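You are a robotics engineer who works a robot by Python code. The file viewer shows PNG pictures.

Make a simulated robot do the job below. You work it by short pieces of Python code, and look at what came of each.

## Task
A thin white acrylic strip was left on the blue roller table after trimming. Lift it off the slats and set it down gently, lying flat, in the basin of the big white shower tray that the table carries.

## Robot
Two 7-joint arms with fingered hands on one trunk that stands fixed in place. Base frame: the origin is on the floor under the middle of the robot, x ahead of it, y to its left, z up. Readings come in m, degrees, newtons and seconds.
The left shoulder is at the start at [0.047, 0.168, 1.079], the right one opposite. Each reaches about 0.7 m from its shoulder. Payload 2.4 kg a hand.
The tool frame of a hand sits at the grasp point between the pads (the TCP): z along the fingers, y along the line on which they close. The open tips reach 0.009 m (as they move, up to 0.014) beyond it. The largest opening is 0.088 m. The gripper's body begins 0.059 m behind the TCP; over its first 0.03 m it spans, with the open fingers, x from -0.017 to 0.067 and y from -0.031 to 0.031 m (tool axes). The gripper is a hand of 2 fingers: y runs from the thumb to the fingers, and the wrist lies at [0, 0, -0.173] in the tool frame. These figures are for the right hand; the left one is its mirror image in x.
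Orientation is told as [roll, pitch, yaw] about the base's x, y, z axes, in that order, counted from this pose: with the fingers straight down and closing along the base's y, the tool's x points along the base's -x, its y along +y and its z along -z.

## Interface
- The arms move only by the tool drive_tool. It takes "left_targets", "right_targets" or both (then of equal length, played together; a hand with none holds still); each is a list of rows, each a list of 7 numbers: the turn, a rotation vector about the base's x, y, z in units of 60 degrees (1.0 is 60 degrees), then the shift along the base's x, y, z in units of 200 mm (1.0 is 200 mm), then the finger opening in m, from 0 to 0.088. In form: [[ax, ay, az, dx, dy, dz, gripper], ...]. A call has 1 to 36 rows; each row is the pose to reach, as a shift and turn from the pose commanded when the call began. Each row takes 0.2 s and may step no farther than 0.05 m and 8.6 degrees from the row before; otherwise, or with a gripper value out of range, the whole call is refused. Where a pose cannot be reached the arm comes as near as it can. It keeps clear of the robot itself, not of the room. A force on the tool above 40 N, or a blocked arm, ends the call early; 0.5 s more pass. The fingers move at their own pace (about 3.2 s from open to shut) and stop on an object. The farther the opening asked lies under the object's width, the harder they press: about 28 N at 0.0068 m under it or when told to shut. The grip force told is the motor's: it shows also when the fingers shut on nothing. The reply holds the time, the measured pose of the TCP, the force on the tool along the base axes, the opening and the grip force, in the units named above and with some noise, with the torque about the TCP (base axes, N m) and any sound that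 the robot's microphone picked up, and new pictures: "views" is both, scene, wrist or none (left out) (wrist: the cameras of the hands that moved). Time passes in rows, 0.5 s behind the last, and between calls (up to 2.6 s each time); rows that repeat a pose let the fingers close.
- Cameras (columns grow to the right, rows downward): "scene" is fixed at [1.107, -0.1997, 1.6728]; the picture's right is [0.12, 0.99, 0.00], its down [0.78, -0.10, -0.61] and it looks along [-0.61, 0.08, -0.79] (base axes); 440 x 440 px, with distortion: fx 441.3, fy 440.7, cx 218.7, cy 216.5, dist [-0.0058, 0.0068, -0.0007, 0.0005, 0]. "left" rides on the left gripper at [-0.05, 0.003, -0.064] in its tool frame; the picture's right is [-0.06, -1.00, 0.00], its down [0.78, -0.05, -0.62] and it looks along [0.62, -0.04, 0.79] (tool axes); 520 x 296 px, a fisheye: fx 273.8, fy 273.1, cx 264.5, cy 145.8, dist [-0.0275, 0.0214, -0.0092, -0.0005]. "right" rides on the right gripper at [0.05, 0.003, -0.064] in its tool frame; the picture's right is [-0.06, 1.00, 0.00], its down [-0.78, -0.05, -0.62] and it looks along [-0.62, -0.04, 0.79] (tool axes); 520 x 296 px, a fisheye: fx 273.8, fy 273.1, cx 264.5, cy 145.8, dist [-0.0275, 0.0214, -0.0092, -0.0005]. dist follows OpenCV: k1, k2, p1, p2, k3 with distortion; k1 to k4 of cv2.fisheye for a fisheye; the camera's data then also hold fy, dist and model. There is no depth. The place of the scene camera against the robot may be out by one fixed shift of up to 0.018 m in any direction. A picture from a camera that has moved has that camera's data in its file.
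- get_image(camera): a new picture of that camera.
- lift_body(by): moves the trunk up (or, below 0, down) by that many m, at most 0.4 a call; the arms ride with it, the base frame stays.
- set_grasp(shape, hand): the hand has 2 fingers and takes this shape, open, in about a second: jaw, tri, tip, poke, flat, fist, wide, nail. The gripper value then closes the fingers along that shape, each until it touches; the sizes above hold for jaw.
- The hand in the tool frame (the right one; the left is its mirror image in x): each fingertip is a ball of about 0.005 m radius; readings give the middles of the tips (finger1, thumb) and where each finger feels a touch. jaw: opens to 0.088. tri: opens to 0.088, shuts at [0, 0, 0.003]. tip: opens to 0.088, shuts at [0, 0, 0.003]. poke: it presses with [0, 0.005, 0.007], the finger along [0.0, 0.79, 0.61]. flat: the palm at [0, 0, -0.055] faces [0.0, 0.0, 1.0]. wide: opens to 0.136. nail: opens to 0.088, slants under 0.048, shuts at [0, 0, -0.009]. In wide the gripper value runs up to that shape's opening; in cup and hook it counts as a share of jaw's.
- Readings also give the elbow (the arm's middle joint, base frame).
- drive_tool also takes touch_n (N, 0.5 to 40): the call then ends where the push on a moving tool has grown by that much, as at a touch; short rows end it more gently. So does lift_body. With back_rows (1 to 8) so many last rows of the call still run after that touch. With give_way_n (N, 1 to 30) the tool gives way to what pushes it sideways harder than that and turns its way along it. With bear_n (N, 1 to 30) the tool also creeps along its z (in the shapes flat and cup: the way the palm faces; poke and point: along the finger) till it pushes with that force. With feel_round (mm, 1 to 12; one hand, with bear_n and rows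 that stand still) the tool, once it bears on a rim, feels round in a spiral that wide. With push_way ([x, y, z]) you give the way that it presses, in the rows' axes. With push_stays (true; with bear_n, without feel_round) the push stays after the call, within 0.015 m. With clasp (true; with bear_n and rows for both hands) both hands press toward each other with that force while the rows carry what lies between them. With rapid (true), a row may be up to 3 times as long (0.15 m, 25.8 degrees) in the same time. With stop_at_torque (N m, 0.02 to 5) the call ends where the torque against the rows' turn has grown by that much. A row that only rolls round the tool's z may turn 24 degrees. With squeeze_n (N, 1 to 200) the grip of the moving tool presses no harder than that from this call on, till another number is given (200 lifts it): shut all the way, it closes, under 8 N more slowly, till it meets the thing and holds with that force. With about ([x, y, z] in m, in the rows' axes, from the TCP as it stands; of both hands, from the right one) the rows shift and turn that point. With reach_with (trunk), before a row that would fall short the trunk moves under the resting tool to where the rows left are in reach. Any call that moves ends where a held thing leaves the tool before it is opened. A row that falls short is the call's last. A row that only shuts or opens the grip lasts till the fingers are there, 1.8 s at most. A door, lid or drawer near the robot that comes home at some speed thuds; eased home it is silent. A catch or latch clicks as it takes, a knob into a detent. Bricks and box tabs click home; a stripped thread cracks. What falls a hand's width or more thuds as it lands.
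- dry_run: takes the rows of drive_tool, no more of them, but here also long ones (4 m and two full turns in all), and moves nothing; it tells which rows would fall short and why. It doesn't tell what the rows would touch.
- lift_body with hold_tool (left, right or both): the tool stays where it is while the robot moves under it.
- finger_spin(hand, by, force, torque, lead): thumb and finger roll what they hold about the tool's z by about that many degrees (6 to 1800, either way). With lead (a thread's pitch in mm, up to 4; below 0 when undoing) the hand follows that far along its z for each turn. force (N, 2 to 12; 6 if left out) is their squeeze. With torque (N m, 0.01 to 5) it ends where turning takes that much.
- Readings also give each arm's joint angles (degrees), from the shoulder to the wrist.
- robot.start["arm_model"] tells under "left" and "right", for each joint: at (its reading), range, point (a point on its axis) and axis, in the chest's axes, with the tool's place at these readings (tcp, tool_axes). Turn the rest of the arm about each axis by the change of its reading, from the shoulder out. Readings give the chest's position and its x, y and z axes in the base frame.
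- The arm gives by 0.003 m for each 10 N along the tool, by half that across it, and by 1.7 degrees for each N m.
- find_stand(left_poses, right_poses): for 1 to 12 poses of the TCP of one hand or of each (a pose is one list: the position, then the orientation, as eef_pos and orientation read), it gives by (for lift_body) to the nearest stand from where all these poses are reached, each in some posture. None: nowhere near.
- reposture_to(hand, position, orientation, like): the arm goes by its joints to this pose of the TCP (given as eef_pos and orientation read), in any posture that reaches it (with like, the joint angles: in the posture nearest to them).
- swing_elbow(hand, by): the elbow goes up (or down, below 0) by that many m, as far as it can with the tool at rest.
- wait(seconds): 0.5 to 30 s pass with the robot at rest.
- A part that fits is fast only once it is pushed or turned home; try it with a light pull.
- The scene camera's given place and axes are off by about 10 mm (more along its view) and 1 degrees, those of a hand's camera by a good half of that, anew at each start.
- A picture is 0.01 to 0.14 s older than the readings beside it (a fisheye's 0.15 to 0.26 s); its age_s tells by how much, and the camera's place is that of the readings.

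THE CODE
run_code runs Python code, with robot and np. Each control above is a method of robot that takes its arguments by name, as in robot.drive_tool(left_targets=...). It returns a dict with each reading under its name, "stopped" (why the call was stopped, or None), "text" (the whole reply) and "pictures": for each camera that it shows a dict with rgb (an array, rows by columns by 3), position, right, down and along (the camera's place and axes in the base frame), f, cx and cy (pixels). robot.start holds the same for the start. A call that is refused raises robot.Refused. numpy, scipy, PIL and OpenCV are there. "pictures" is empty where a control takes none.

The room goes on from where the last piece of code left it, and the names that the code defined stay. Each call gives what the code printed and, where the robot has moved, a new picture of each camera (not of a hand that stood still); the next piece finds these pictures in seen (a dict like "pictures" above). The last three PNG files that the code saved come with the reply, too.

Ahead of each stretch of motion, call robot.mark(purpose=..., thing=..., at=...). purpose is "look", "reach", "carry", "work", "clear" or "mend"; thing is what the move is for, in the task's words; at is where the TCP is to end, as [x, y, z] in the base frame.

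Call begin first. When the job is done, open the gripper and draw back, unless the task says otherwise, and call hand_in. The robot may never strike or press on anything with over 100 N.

Request:
begin()

```text
The code runs in /workdir/runs/start0.
clock: 0.0
left_eef_pos: [0.3546, 0.0485, 1.1406]
left_orientation: [0.1, 0.1, -0.1]
left_contact_force: [0.7, -0.1, 0.2]
left_wrist_torque: [-0.03, 0.0, -0.01]
left_grip_width: 0.0878
left_grip_force: 0.0
left_shape: jaw
left_fingertips: [[-0.0006, 0.0487, 0.0035], [0.0002, -0.0502, 0.0026]]
left_joint angles: [122.2, 25.0, -73.2, 91.7, -63.3, 115.1, -13.7]
left_elbow: [0.2754, 0.2587, 1.1996]
right_eef_pos: [0.3941, -0.235, 1.1091]
right_orientation: [-0.1, 0.0, -0.1]
right_contact_force: [-0.2, -0.6, -0.3]
right_wrist_torque: [0.02, -0.03, -0.02]
right_grip_width: 0.0881
right_grip_force: 0.1
right_shape: jaw
right_fingertips: [[0.0007, 0.0492, 0.0042], [0.0005, -0.0491, 0.0034]]
right_joint angles: [124.3, 52.6, -86.2, 90.8, 108.7, -115.3, -47.0]
right_elbow: [0.2114, -0.3654, 1.1678]
trunk travel left (down, up): [-0.31, 0.54]
chest position: [0.0301, -0.0016, 1.081]
chest axes: [[0.9937, 0.0001, -0.1122], [0.0, 1.0, 0.0007], [0.1122, -0.0007, 0.9937]]
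at 0 s; pictures: scene, right, left
```

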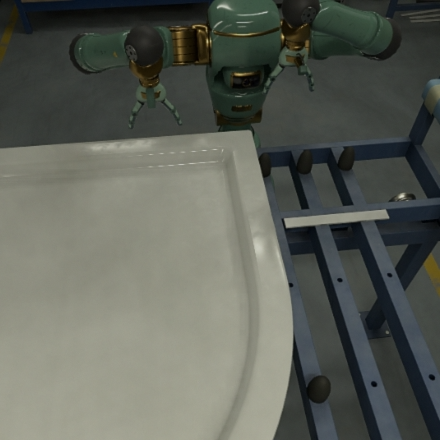

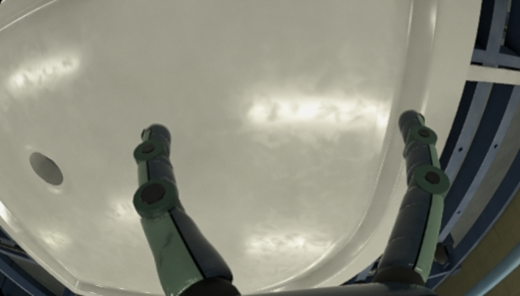

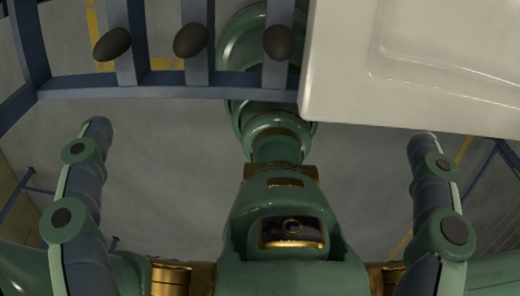

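```python
import numpy as np, cv2
from PIL import Image
s=robot.start
print(s.keys())
for k,v in s['pictures'].items():
    print(k,{a:(np.round(b,4).tolist() if isinstance(b,(np.ndarray,list)) and a!='rgb' else b) for a,b in v.items() if a!='rgb'})
print(s['arm_model'])
def up(img,name,k=3,box=None):
    if box: img=img[box[1]:box[3],box[0]:box[2]]
    Image.fromarray(cv2.resize(np.asarray(img,dtype=np.uint8),None,fx=k,fy=k,interpolation=cv2.INTER_CUBIC)).save(name)
P=s['pictures']
up(P['scene']['rgb'],'s.png',5,(240,120,440,320))
up(P['left']['rgb'],'l.png',2.5)
up(P['right']['rgb'],'r.png',2.5)
```

```text
dict_keys(['stopped', 'text', 'clock', 'left_eef_pos', 'left_orientation', 'left_contact_force', 'left_wrist_torque', 'left_grip_width', 'left_grip_force', 'left_shape', 'left_fingertips', 'left_joint angles', 'left_elbow', 'right_eef_pos', 'right_orientation', 'right_contact_force', 'right_wrist_torque', 'right_grip_width', 'right_grip_force', 'right_shape', 'right_fingertips', 'right_joint angles', 'right_elbow', 'trunk travel left (down, up)', 'chest position', 'chest axes', 'pictures', 'arm_model'])
scene {'position': [1.107, -0.1997, 1.6728], 'right': [0.1229, 0.9924, 0.0], 'down': [0.7829, -0.097, -0.6145], 'along': [-0.6099, 0.0755, -0.7889], 'f': 441.3, 'cx': 218.7, 'cy': 216.5, 'fy': 440.7, 'dist': [-0.0058, 0.0068, -0.0007, 0.0005, 0.0], 'model': 'radial', 'age_s': 0.093}
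right {'position': [0.3462, -0.2311, 1.1728], 'right': [0.062, 0.9981, 0.0002], 'down': [0.7844, -0.0489, 0.6183], 'along': [0.6171, -0.0381, -0.786], 'f': 273.8, 'cx': 264.5, 'cy': 145.8, 'fy': 273.1, 'dist': [-0.0275, 0.0214, -0.0092, -0.0005], 'model': 'fisheye', 'age_s': 0.253}
left {'position': [0.4047, 0.0523, 1.2061], 'right': [0.063, -0.998, -0.0016], 'down': [-0.7822, -0.0504, 0.621], 'along': [-0.6199, -0.0379, -0.7837], 'f': 273.8, 'cx': 264.5, 'cy': 145.8, 'fy': 273.1, 'dist': [-0.0275, 0.0214, -0.0092, -0.0005], 'model': 'fisheye', 'age_s': 0.225}
{'left': {'at': [122.17, 25.03, -73.2, 91.71, -63.3, 115.13, -13.7], 'range': [[-66.0, 170.0], [-23.0, 147.0], [-147.0, 147.0], [2.0, 144.0], [-164.0, 164.0], [-115.0, 115.0], [-172.0, 172.0]], 'point': [[0.0159, 0.1045, 0.0], [0.0159, 0.1686, 0.0], [0.078, 0.203, 0.0393], [0.228, 0.2593, 0.1438], [0.2622, 0.2, 0.1932], [0.2901, 0.0507, 0.269], [0.2964, 0.0507, 0.2144]], 'axis': [[-0.0001, -1.0, 0.0007], [-0.5356, 0.0007, 0.8444], [-0.7652, -0.4234, -0.485], [0.616, -0.2625, -0.7427], [-0.1642, 0.8793, -0.447], [0.9651, 0.237, 0.1117], [-0.1151, 0.0005, 0.9934]], 'slides': [False, False, False, False, False, False, False], 'tcp': [0.31, 0.0506, 0.0971], 'tool_axes': [[-0.9934, -0.0002, -0.1151], [-0.0002, 1.0, -0.0006], [0.1151, -0.0005, -0.9934]]}, 'right': {'at': [124.34, 52.6, -86.18, 90.85, 108.74, -115.28, -46.98], 'range': [[-66.0, 170.0], [-23.0, 147.0], [-147.0, 147.0], [2.0, 144.0], [-164.0, 164.0], [-115.0, 115.0], [-172.0, 172.0]], 'point': [[0.0159, -0.1029, 0.0001], [0.0159, -0.167, 0.0002], [0.0565, -0.2314, 0.0282], [0.168, -0.3651, 0.1074], [0.2305, -0.3373, 0.1569], [0.3337, -0.2324, 0.2416], [0.34, -0.2325, 0.1869]], 'axis': [[-0.0001, -1.0, 0.0007], [0.5672, -0.0006, -0.8236], [0.5002, -0.7942, 0.3451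], [-0.6096, -0.0399, 0.7917], [0.6076, 0.6181, 0.4989], [0.6781, -0.7307, 0.0795], [0.1146, -0.0017, -0.9934]], 'slides': [False, False, False, False, False, False, False], 'tcp': [0.3535, -0.2327, 0.0696], 'tool_axes': [[-0.9934, -0.0006, -0.1146], [-0.0004, 1.0, -0.0017], [0.1146, -0.0017, -0.9934]]}}
at 0 s; pictures: s.png, l.png, r.png
```

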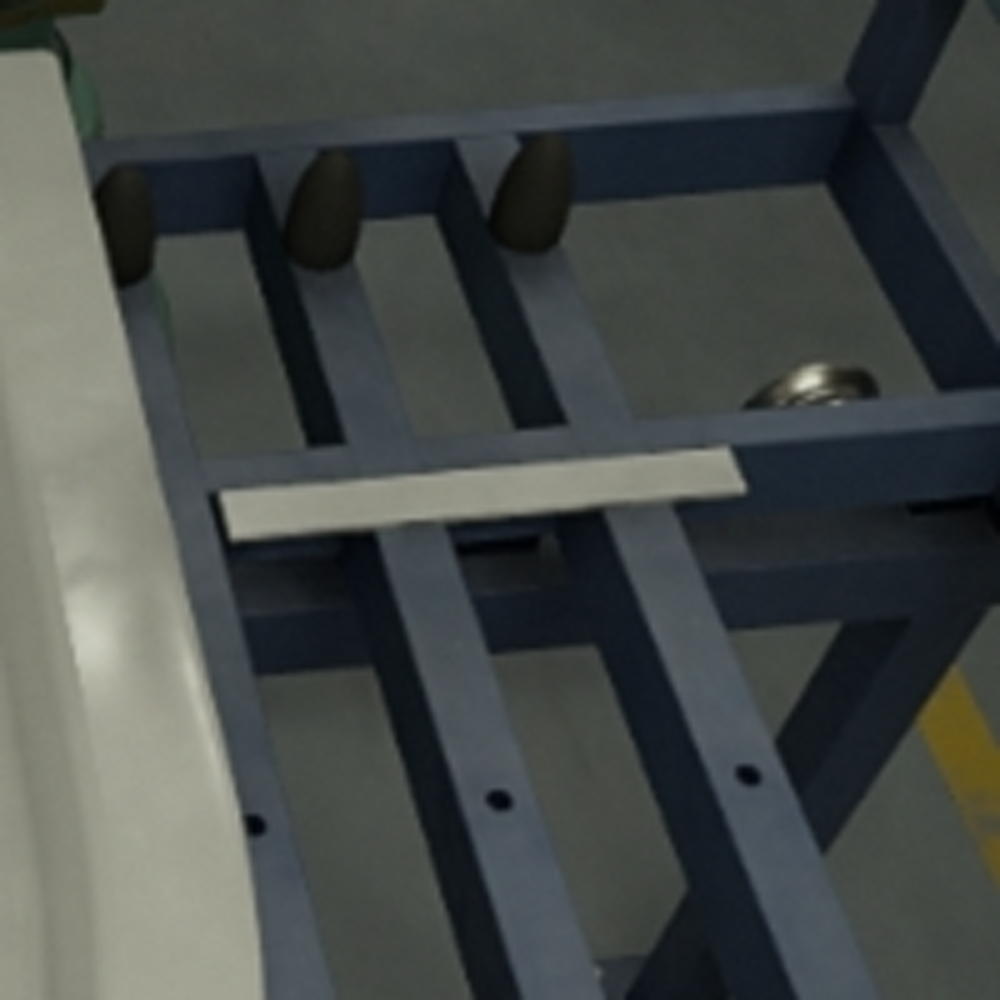

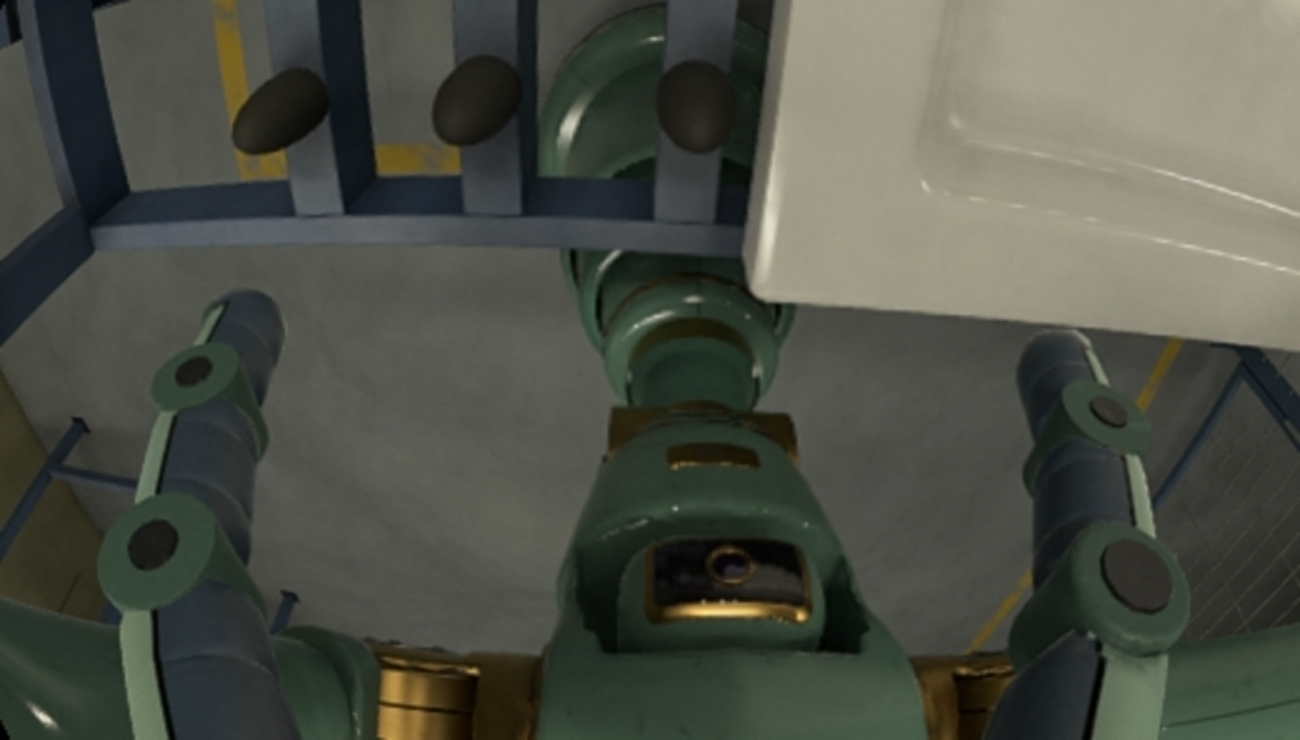

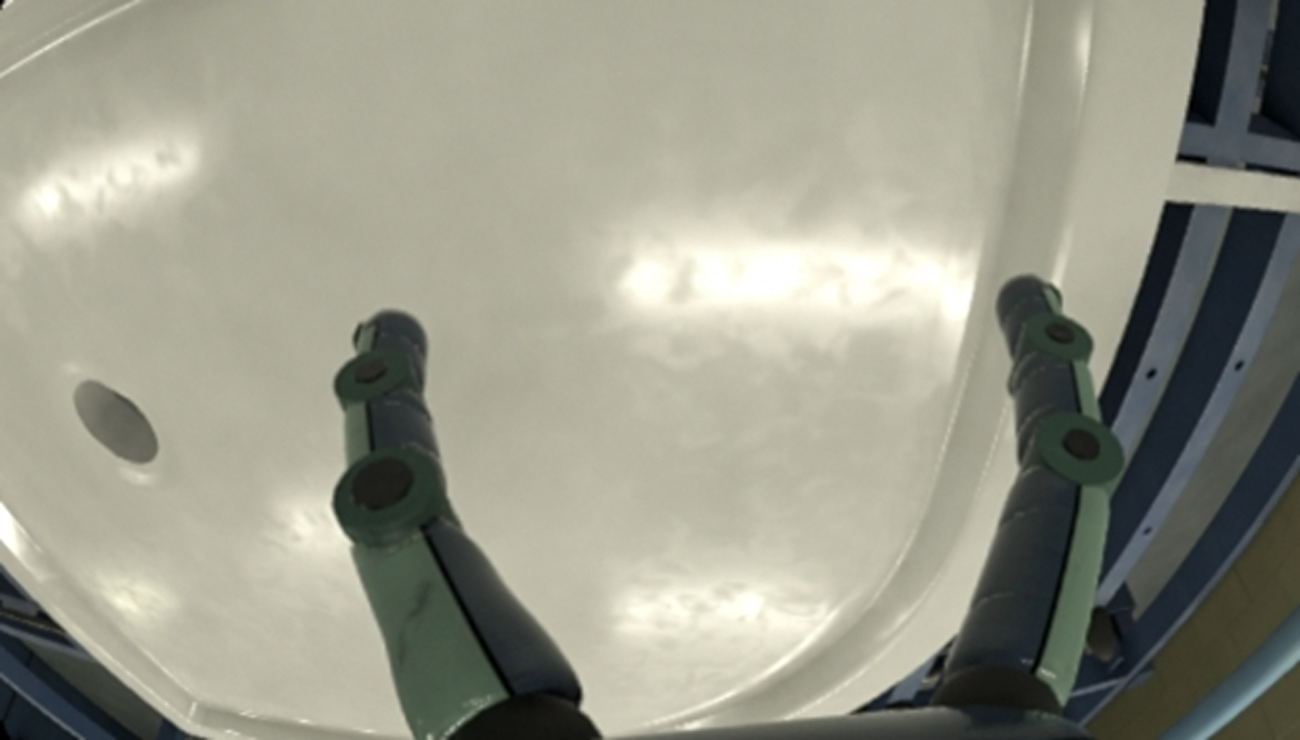

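```python
from scipy.spatial.transform import Rotation as Rot
def K(c): return np.array([[c['f'],0,c['cx']],[0,c['fy'],c['cy']],[0,0,1.]])
def Rc(c): return np.array([c['right'],c['down'],c['along']],float).T
def ray(c,uv):
    p=np.array(uv,float).reshape(1,1,2)
    if c['model']=='fisheye': n=cv2.fisheye.undistortPoints(p,K(c),np.array(c['dist'],float)).ravel()
    else: n=cv2.undistortPoints(p,K(c),np.array(c['dist'],float)).ravel()
    d=Rc(c)@np.array([n[0],n[1],1]); return np.array(c['position'],float),d/np.linalg.norm(d)
def proj(c,X):
    X=np.atleast_2d(np.array(X,float)); q=(X-np.array(c['position']))@Rc(c)
    if c['model']=='fisheye': u,_=cv2.fisheye.projectPoints(q.reshape(-1,1,3),np.zeros(3),np.zeros(3),K(c),np.array(c['dist'],float))
    else: u,_=cv2.projectPoints(q.reshape(-1,1,3),np.zeros(3),np.zeros(3),K(c),np.array(c['dist'],float))
    return u.reshape(-1,2)
def tri(*obs):
    A=np.zeros((3,3));b=np.zeros(3);rs=[ray(c,uv) for c,uv in obs]
    for o,d in rs:
        M=np.eye(3)-np.outer(d,d);A+=M;b+=M@o
    X=np.linalg.solve(A,b)
    return X.round(4),[round(float(np.linalg.norm(np.cross(X-o,d))),4) for o,d in rs]
def onz(c,uv,z):
    o,d=ray(c,uv);return (o+d*(z-o[2])/d[2]).round(4)
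def z_(u,v,k,x0=0,y0=0): return ((u+.5)/k-.5+x0,(v+.5)/k-.5+y0)
S,L,R=P['scene'],P['left'],P['right']
sz=lambda u,v:z_(u,v,5,240,120); wz=lambda u,v:z_(u,v,2.5)
print('tray corner',tri((S,sz(55,53)),(L,wz(760,298))))
print('slat2',tri((S,sz(257,155)),(L,wz(522,213))))
print('slat3',tri((S,sz(455,140)),(L,wz(344,212))))
print('slat3b',tri((S,sz(516,135)),(L,wz(297,214))))
print('frame',tri((S,sz(858,108)),(L,wz(92,226))))
print('hole2',tri((S,sz(499,800)),(R,wz(1151,373))))
print('hole3',tri((S,sz(748,775)),(R,wz(1239,366))))
for h in ('left','right'):
    p=np.array(s[h+'_eef_pos']); 
    print(h,proj(S,[p+np.array(t)*[-1,1,-1] for t in s[h+'_fingertips']]))
    print(h,proj(P[h],[p+np.array(t)*[-1,1,-1] for t in s[h+'_fingertips']])*2.5)
def avg(cam,n=6):
    ims=[robot.get_image(camera=cam)['pictures'][cam] for _ in range(n)]
    c=dict(ims[-1]); c['rgb']=np.mean([i['rgb'].astype(float) for i in ims],0)
    for k in ('position','right','down','along'): c[k]=np.mean([i[k] for i in ims],0)
    return c
up(S['rgb'],'s.png',5,(110,40,330,180))
```

```text
tray corner (array([ 0.211 , -0.0085,  0.887 ]), [0.0082, 0.0082])
slat2 (array([0.1873, 0.1349, 0.7644]), [0.0057, 0.0057])
slat3 (array([0.205 , 0.2531, 0.789 ]), [0.0146, 0.0146])
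slat3b (array([0.2111, 0.286 , 0.7982]), [0.0159, 0.0159])
frame (array([0.2324, 0.4695, 0.8277]), [0.0188, 0.0188])
hole2 (array([0.6516, 0.1321, 0.8245]), [0.0099, 0.0099])
hole3 (array([0.6518, 0.2454, 0.824 ]), [0.0099, 0.0099])
left [[317.5069284   75.89561149]
 [269.95460226  78.83421279]]
left [[ 306.43802543  317.18474633]
 [1022.30803669  362.91413849]]
right [[181.83462278 111.30933234]
 [132.3979369  114.9726807 ]]
right [[1025.95624553  310.2737057 ]
 [ 296.30864986  352.00311795]]
at 0 s; pictures: s.png
```

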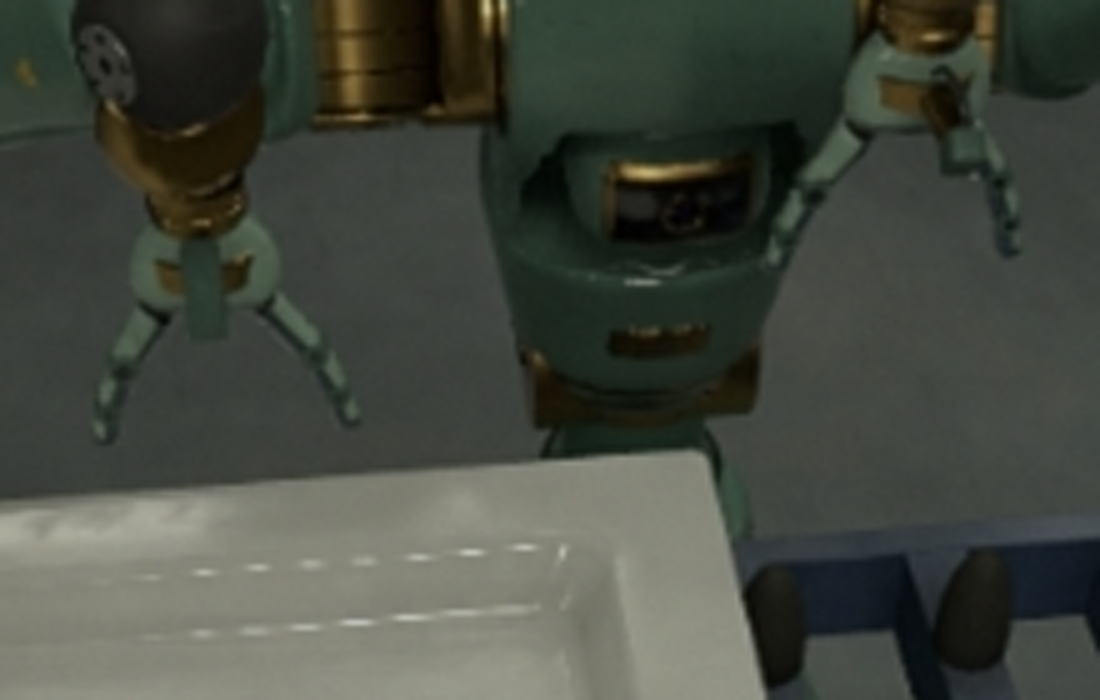

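```python
S0,L0,R0=avg('scene'),avg('left'),avg('right')
def gam(img,g=0.7): return 255*(np.clip(img,0,255)/255.)**g
up(gam(S0['rgb']),'s.png',5,(230,110,440,440))
up(gam(L0['rgb']),'l.png',4,(0,0,330,200))
up(gam(R0['rgb']),'r.png',6,(380,0,520,296))
```

```text
at 0 s; pictures: s.png, l.png, r.png
```

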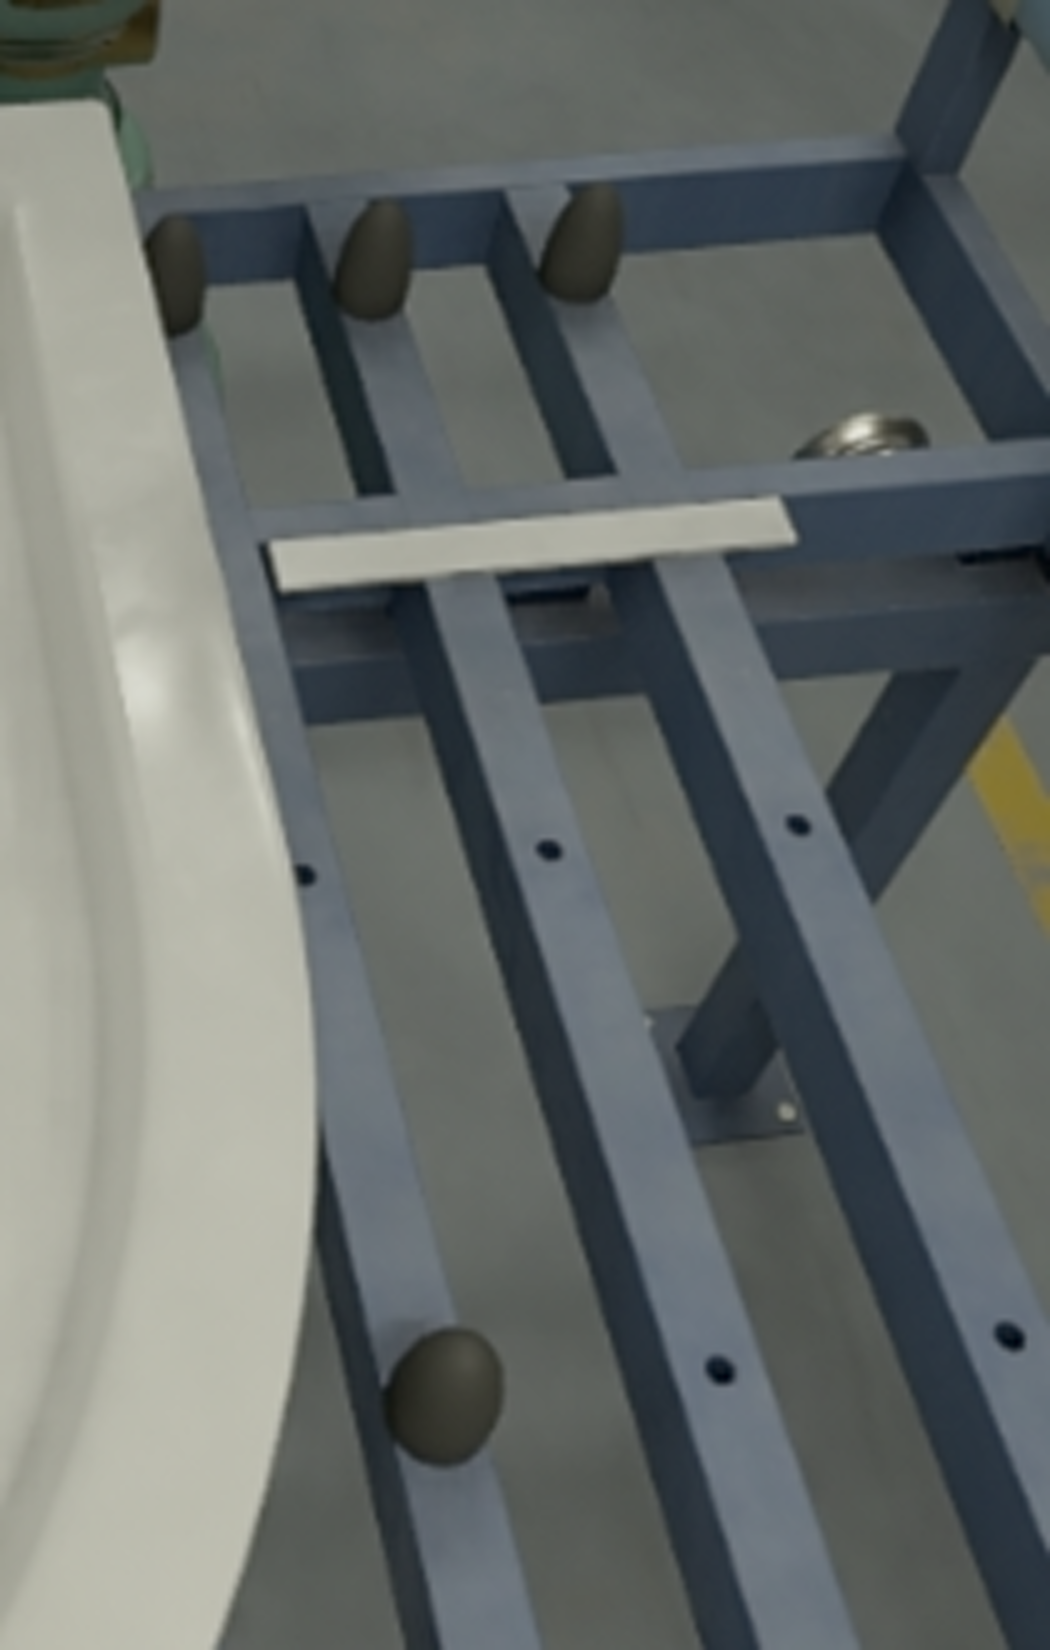

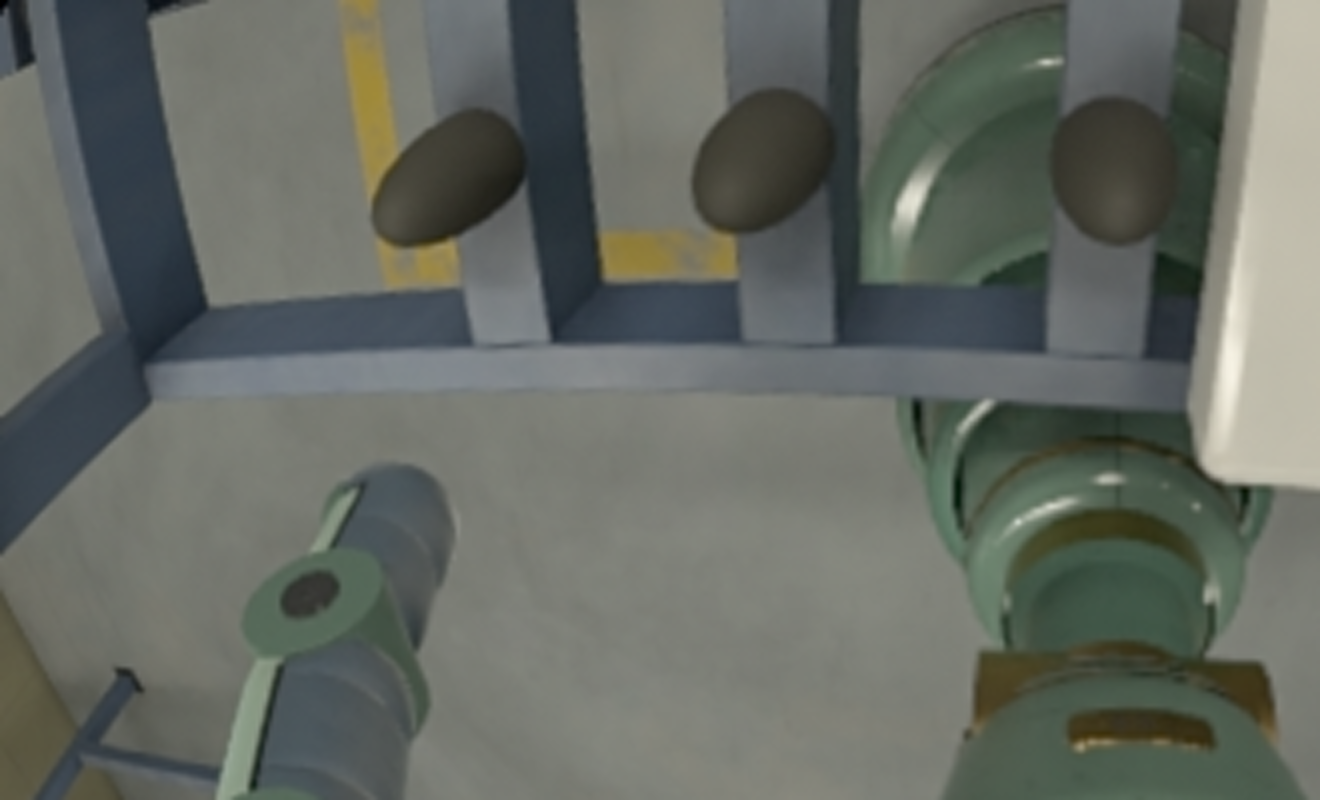

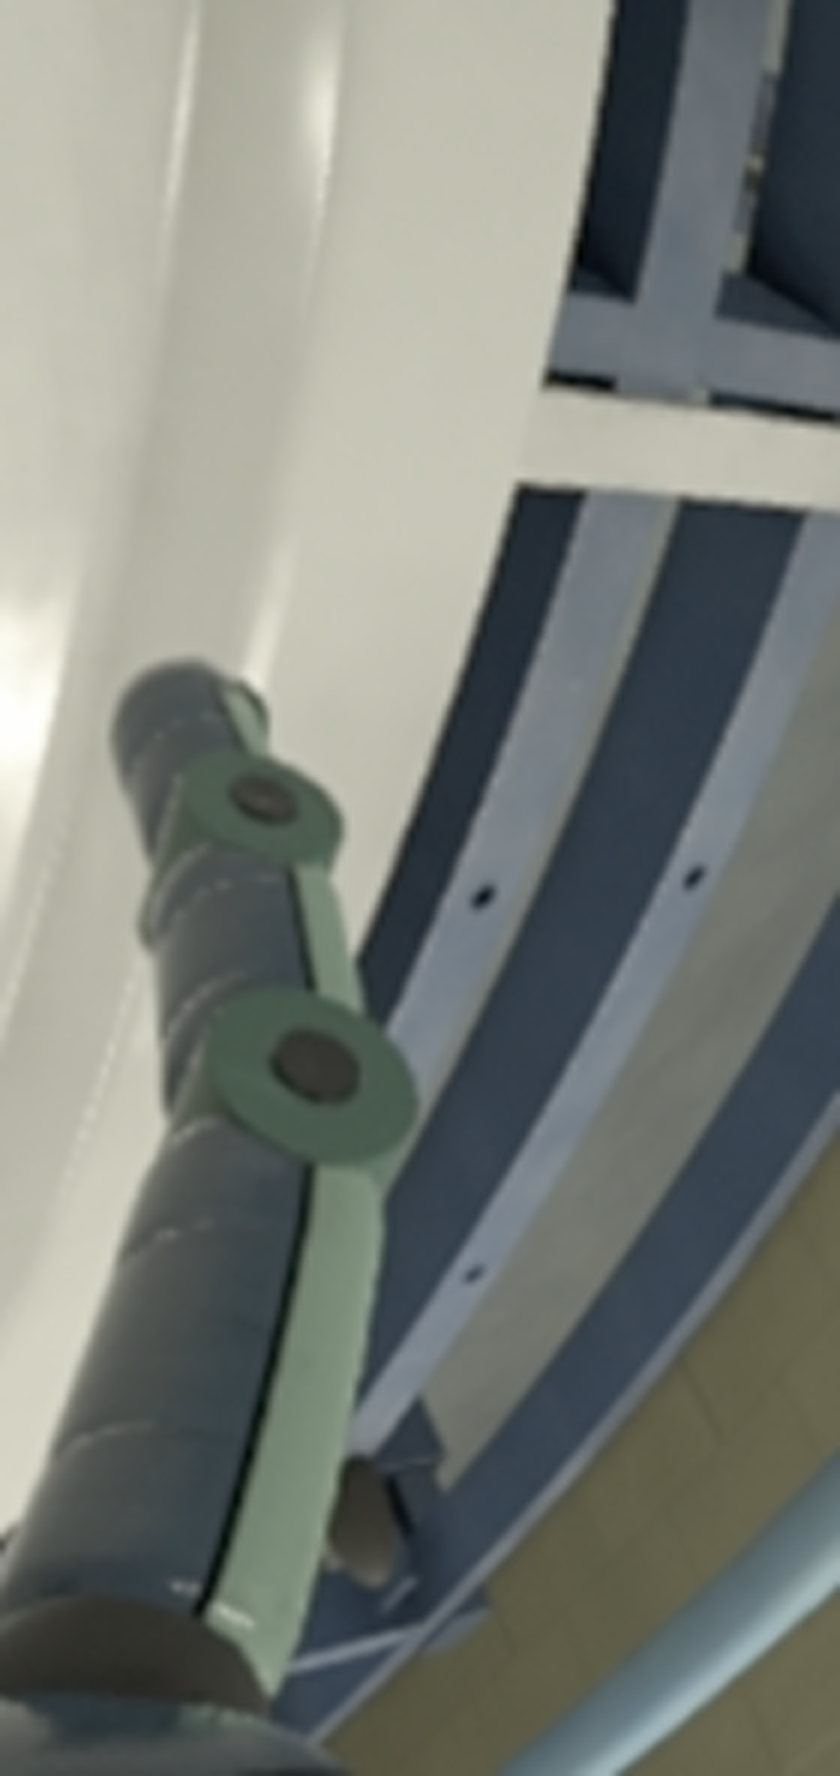

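```python
from scipy.optimize import least_squares
R_0=np.diag([-1.,1,-1])
def Rtool(rpy): return Rot.from_euler('xyz',rpy,degrees=True).as_matrix()@R_0
def adj(c,p):
    c2=dict(c);Rm=Rc(c); c2['position']=np.array(c['position'])+Rm@p[3:6]
    Rn=Rm@Rot.from_rotvec(p[:3]).as_matrix(); c2['right'],c2['down'],c2['along']=Rn.T; return c2
a=lambda u,v:z_(u,v,5,230,110); b=lambda u,v:z_(u,v,4); cc=lambda u,v:z_(u,v,6,380,0)
cams={'S':(S0,0),'L0':(L0,1),'R0':(R0,2)}
plane={'A':{'S':a(304,205),'L0':b(835,344)},'B':{'S':a(365,200),'L0':b(743,342)},'C':{'S':a(503,191),'L0':b(552,343)},'D':{'S':a(565,184),'L0':b(474,345)},
'E':{'S':a(549,850),'R0':cc(483,896)},'F':{'S':a(798,825),'R0':cc(694,877)},'G':{'S':a(1009,1336),'R0':cc(474,1273)},
'H':{'S':a(396,494),'R0':cc(636,303)},'I':{'S':a(466,487),'R0':cc(717,318)},'J':{'S':a(425,578),'R0':cc(587,490)},'K':{'S':a(652,560),'R0':cc(808,512)}}
free={'T':{'S':a(103,102),'L0':b(1210,475)}}
lp=np.array(s['left_eef_pos']);rp=np.array(s['right_eef_pos'])
f1=np.array([0,.049,-.003]);f2=np.array([0,-.05,-.003])
known=[(lp+f1,'S',(311.8,88.8),1),(lp+f2,'S',(264.2,91.2),1),(rp+f1,'S',(179.8,122.8),1),(rp+f2,'S',(130.2,126.2),1),
(lp+f1,'L0',wz(250,322),4),(lp+f2,'L0',wz(1055,365),4),(rp+f1,'R0',wz(1025,302),4),(rp+f2,'R0',wz(397,338),4)]
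def solve(verbose=True):
    pk=list(plane);fk=list(free)
    x0=np.r_[np.zeros(18),0.8,np.concatenate([onz(cams[list(plane[k])[0]][0],list(plane[k].values())[0],.8)[:2] for k in pk]),np.concatenate([tri(*[(cams[n][0],uv) for n,uv in free[k].items()])[0] for k in fk])]
    def unp(x):
        C={n:adj(c,x[6*i:6*i+6]) for n,(c,i) in cams.items()}
        X={k:np.r_[x[19+2*i:21+2*i],x[18]] for i,k in enumerate(pk)}; o=19+2*len(pk)
        X.update({k:x[o+3*i:o+3*i+3] for i,k in enumerate(fk)}); return C,X
    sig=np.r_[[.015]*3,.01,.01,.015,[.009]*3,.005,.005,.008,[.009]*3,.005,.005,.008]
    def res(x):
        C,X=unp(x);r=[x[:18]/sig]
        for k,o in {**plane,**free}.items():
            for n,uv in o.items(): r.append((proj(C[n],X[k])[0]-uv)/.6)
        for Xk,n,uv,sg in known: r.append((proj(C[n],Xk)[0]-uv)/sg)
        return np.concatenate(r)
    o=least_squares(res,x0,x_scale=.01,diff_step=None); C,X=unp(o.x)
    cov=np.linalg.inv(o.jac.T@o.jac)
    if verbose:
        print('cost',o.cost,'n',len(o.fun)-len(o.x),'zs',o.x[18],np.sqrt(cov[18,18])); print(o.x[:18].reshape(3,6).round(4)); print({k:v.round(4).tolist() for k,v in X.items()}); print(o.fun[18:].round(1))
    return o.x,C,X
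x,C,X=solve(); zs=x[18]
cs=[a(269,541),a(281,591),a(797,543),a(779,497)]
W=np.array([onz(C['S'],u,zs+.003) for u in cs]);print(W,W.mean(0))
```

```text
cost 12.304410534400239 n 38 zs 0.8402012196469875 0.003572521811002351
[[ 0.0137  0.0016 -0.0058  0.0073 -0.0064 -0.0188]
 [ 0.0058  0.0002  0.0015  0.0015 -0.0002  0.011 ]
 [-0.0014 -0.0002  0.0061 -0.0089  0.0032 -0.0166]]
{'A': [0.2251, 0.1214, 0.8402], 'B': [0.2253, 0.1564, 0.8402], 'C': [0.2253, 0.2355, 0.8402], 'D': [0.2249, 0.2715, 0.8402], 'E': [0.6473, 0.1373, 0.8402], 'F': [0.6475, 0.2522, 0.8402], 'G': [0.8768, 0.2511, 0.8402], 'H': [0.4368, 0.1201, 0.8402], 'I': [0.4367, 0.157, 0.8402], 'J': [0.4945, 0.1199, 0.8402], 'K': [0.4952, 0.2342, 0.8402], 'T': [0.2369, -0.002, 0.937]}
[ 0.4  0.   0.2  0.1  0.3  0.1  0.2  0.1 -0.2 -0.5 -0.1 -0.2 -0.3  0.
 -0.2 -0.   0.1 -0.  -0.1 -0.   0.1 -0.3 -0.2  0.2  0.2 -0.4 -0.3  0.6
 -0.2 -0.6  0.1  0.4  0.2 -0.4 -0.3  0.1 -0.3  1.6  0.6 -0.8 -0.1  0.8
  0.3 -0.4 -0.3 -0.2 -0.1 -0.1 -0.  -0.2  1.1  0.6 -0.9 -0.4  0.  -0.2
  0.3  0.3 -0.2  0.  -0.3  0.3 -0.4  0.1]
[[0.4625 0.0495 0.8432]
 [0.4935 0.0488 0.8432]
 [0.4939 0.3077 0.8432]
 [0.4644 0.3093 0.8432]] [0.478575 0.178825 0.8432  ]
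at 0 s; pictures: none, as the robot has not moved
```

```python
def ortho(c,z,xr,yr,res=.001):
    xs=np.arange(xr[1],xr[0],-res);ys=np.arange(yr[1],yr[0],-res)
    G=np.stack([*np.meshgrid(xs,ys,indexing='ij'),np.full((len(xs),len(ys)),z)],-1)
    u=proj(c,G.reshape(-1,3)).reshape(len(xs),len(ys),2).astype(np.float32)
    return cv2.remap(np.asarray(c['rgb'],np.float32),u[...,0],u[...,1],cv2.INTER_CUBIC)
def grid(im,xr,yr,res=.001,st=.1):
    im=np.ascontiguousarray(np.clip(im,0,255).astype(np.uint8))
    for xx in np.arange(np.ceil(xr[0]/st)*st,xr[1],st):
        r=int(round((xr[1]-xx)/res)); cv2.putText(im,'%.2f'%xx,(0,r),0,.45,(255,0,0))
        for yy in np.arange(np.ceil(yr[0]/st)*st,yr[1],st):
            q=int(round((yr[1]-yy)/res)); cv2.drawMarker(im,(q,r),(255,0,0),0,8); cv2.putText(im,'%.2f'%yy,(q,12),0,.45,(255,0,0))
    return im
xr,yr=(.15,.85),(-.55,.1)
ims=[grid((ortho(C[n],.937,xr,yr)-lo)*3,xr,yr) for n,lo in (('S',100),('L0',110),('R0',130))]
Image.fromarray(np.hstack(ims)).save('o.png')
up(np.clip((S0['rgb']-100)*3,0,255),'s.png',3)
up(np.clip((L0['rgb']-120)*3,0,255),'l.png',5,(280,0,520,150))
for h in ('left','right'):
  for yaw in (90,-90):
    print(h,yaw,robot.find_stand(**{h+'_poses':[[.479,.179,.85,0,0,yaw]]}))
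for p in ([.5,-.16,.91,0,0,0],[.5,-.16,.91,0,0,180],[.4,-.27,.91,0,0,-90],[.52,-.2,.91,0,0,0],[.46,-.3,.91,0,0,-90]):
    print(p,robot.find_stand(left_poses=[p]))
```

```text
left 90 {'stopped': None, 'text': 'by: -0.1', 'by': -0.1, 'pictures': {}}
left -90 {'stopped': None, 'text': 'by: -0.1', 'by': -0.1, 'pictures': {}}
right 90 {'stopped': None, 'text': 'by: None', 'by': None, 'pictures': {}}
right -90 {'stopped': None, 'text': 'by: None', 'by': None, 'pictures': {}}
[0.5, -0.16, 0.91, 0, 0, 0] {'stopped': None, 'text': 'by: None', 'by': None, 'pictures': {}}
[0.5, -0.16, 0.91, 0, 0, 180] {'stopped': None, 'text': 'by: None', 'by': None, 'pictures': {}}
[0.4, -0.27, 0.91, 0, 0, -90] {'stopped': None, 'text': 'by: None', 'by': None, 'pictures': {}}
[0.52, -0.2, 0.91, 0, 0, 0] {'stopped': None, 'text': 'by: None', 'by': None, 'pictures': {}}
[0.46, -0.3, 0.91, 0, 0, -90] {'stopped': None, 'text': 'by: None', 'by': None, 'pictures': {}}
at 0 s; pictures: scene, o.png, s.png, l.png
```

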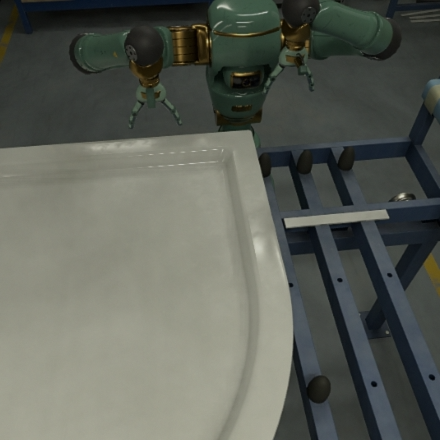

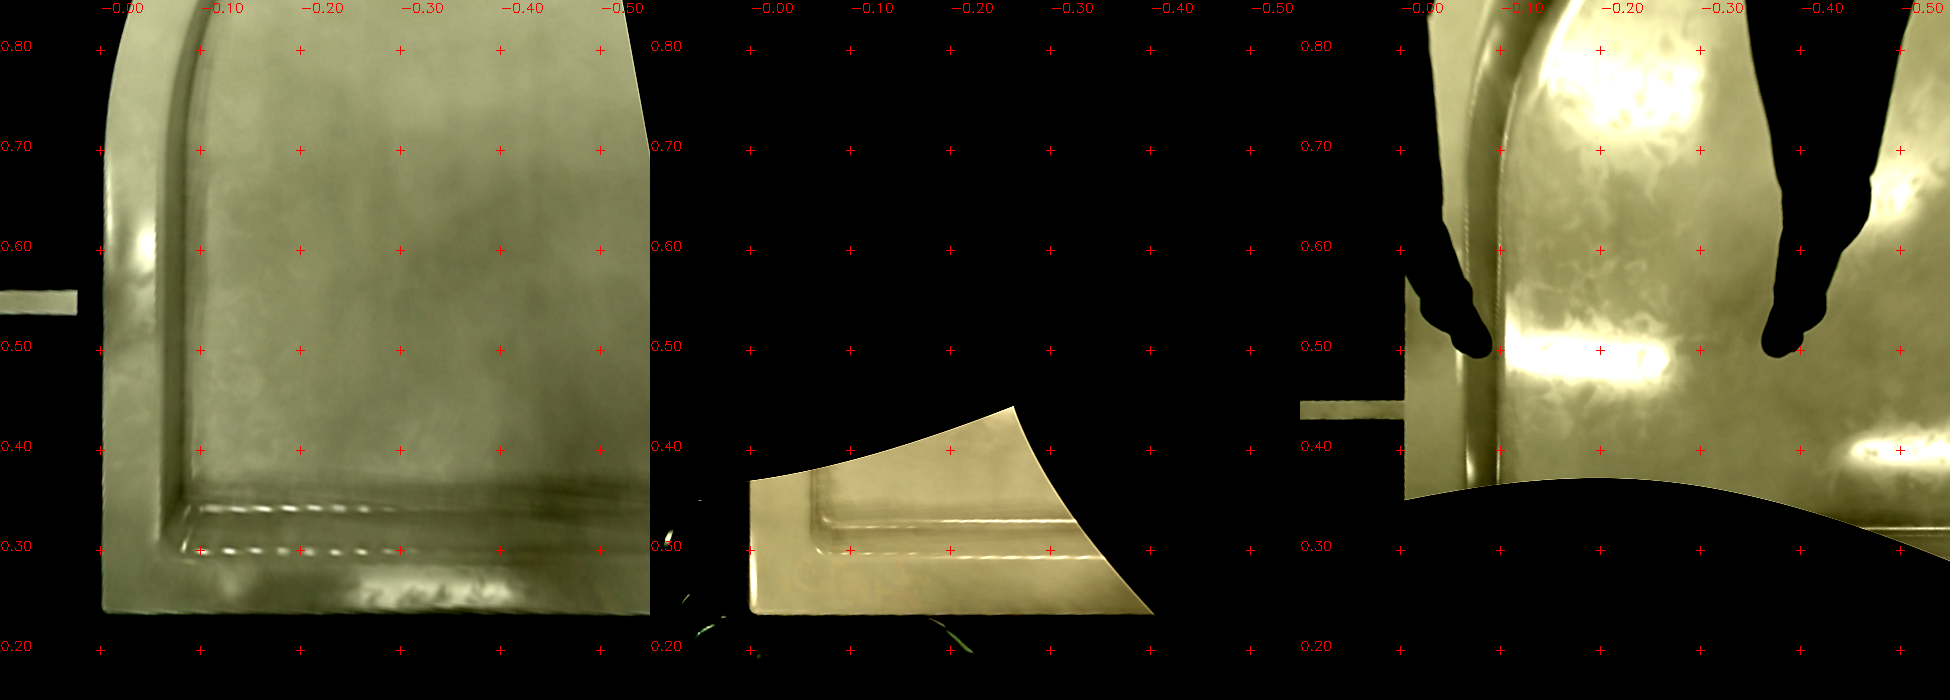

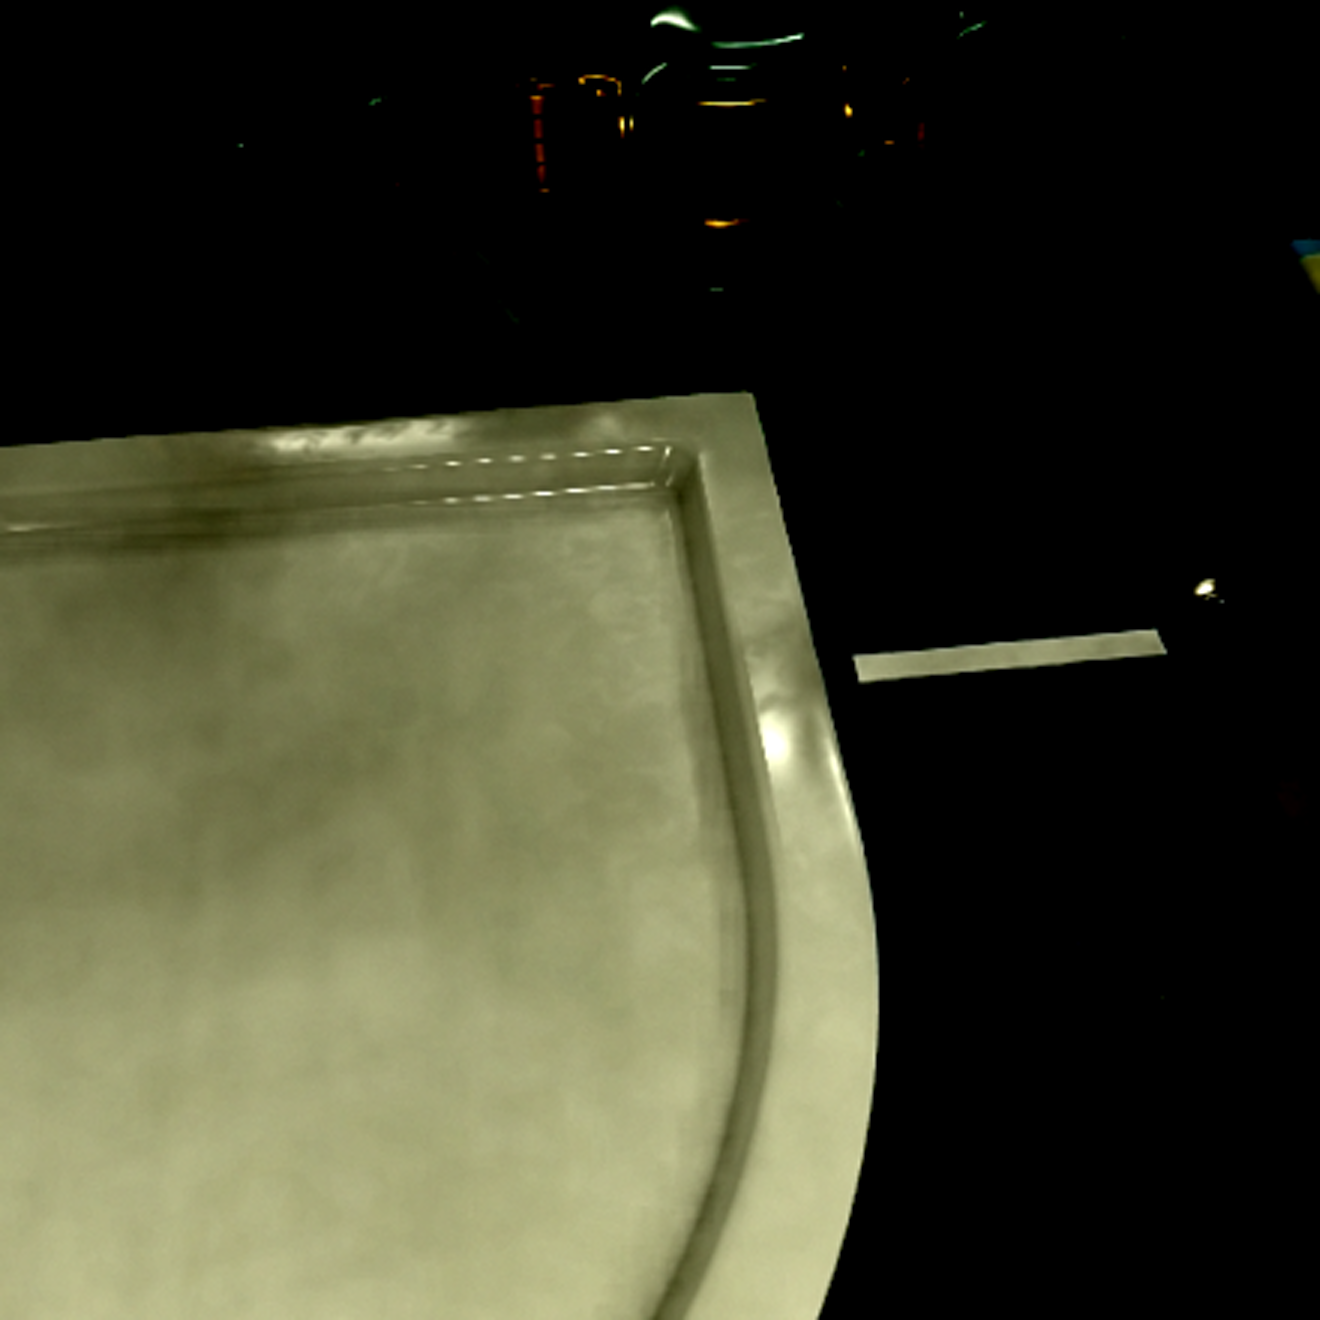

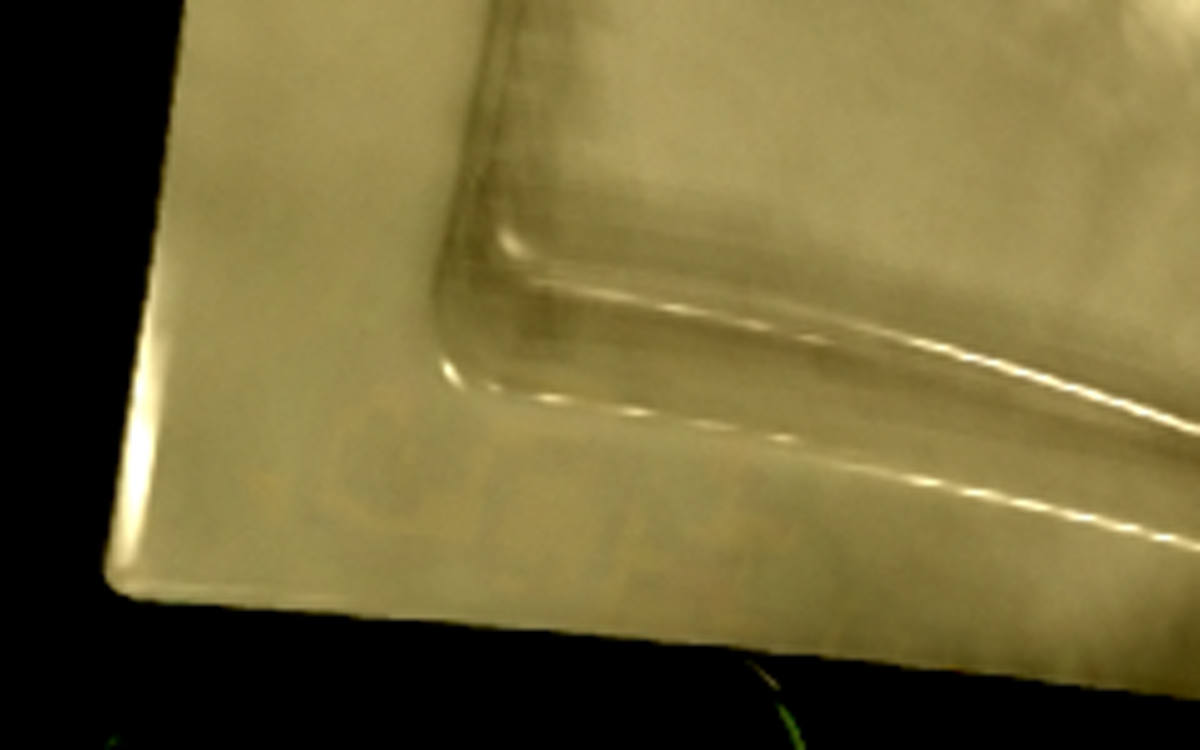

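```python
for p in ([.47,-.125,.92,0,0,0],[.47,-.135,.92,0,0,0],[.48,-.14,.92,0,0,0],[.46,-.12,.92,0,0,0],[.48,-.14,.92,0,-5,0],[.48,-.15,.92,0,-10,0],[.49,-.16,.92,0,-15,0],[.49,-.18,.92,0,-20,0],[.49,-.16,.92,0,-20,0],[.38,-.24,.92,0,0,-90],[.38,-.25,.92,0,-10,-90],[.38,-.25,.92,0,-20,-90],
  [.479,.179,.85,0,-10,-90],[.479,.179,.85,0,-10,90],[.479,.179,.85,0,-20,-90],[.479,.179,.85,0,-20,90]):
    print(p,robot.find_stand(left_poses=[p])['by'])
def rows_to(p0,R0_,wps):
    return [[*(Rot.from_matrix(Rtool(o)@R0_.T).as_rotvec(degrees=True)/60),*((np.array(p)-p0)/.2),g] for p,o,g in wps]
for yaw in (90,-90):
    print(robot.dry_run(left_targets=rows_to(lp,Rtool([0,0,0]),[([.479,.179,.97],[0,0,yaw],.05),([.479,.179,.92],[0,0,yaw],.05),([.479,.179,.85],[0,0,yaw],.05),([.479,.179,.98],[0,0,yaw],.05),([.47,-.135,.98],[0,0,0],.05),([.47,-.135,.92],[0,0,0],.05)]))['text'])
```

```text
[0.47, -0.125, 0.92, 0, 0, 0] None
[0.47, -0.135, 0.92, 0, 0, 0] None
[0.48, -0.14, 0.92, 0, 0, 0] None
[0.46, -0.12, 0.92, 0, 0, 0] None
[0.48, -0.14, 0.92, 0, -5, 0] None
[0.48, -0.15, 0.92, 0, -10, 0] None
[0.49, -0.16, 0.92, 0, -15, 0] None
[0.49, -0.18, 0.92, 0, -20, 0] None
[0.49, -0.16, 0.92, 0, -20, 0] None
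[0.38, -0.24, 0.92, 0, 0, -90] None
[0.38, -0.25, 0.92, 0, -10, -90] None
[0.38, -0.25, 0.92, 0, -20, -90] None
[0.479, 0.179, 0.85, 0, -10, -90] -0.1
[0.479, 0.179, 0.85, 0, -10, 90] -0.1
[0.479, 0.179, 0.85, 0, -20, -90] -0.1
[0.479, 0.179, 0.85, 0, -20, 90] -0.1
left hand would fall short: row 5 (row 5: joint 2 at its end (1 is at the shoulder); short by 0.006 m and 2.0 degrees; another posture of the arm reaches the last pose; with reach_with the robot looks for a place from which the rows are in reach)
left fingertips at the last pose, as now bent (base frame): [[0.469, -0.085, 0.918], [0.469, -0.184, 0.918]]
left hand would fall short: row 5 (row 5: joint 2 at its end (1 is at the shoulder); short by 0.006 m and 2.0 degrees; another posture of the arm reaches the last pose; with reach_with the robot looks for a place from which the rows are in reach)
left fingertips at the last pose, as now bent (base frame): [[0.469, -0.085, 0.918], [0.469, -0.184, 0.918]]
at 0 s; pictures: scene
```

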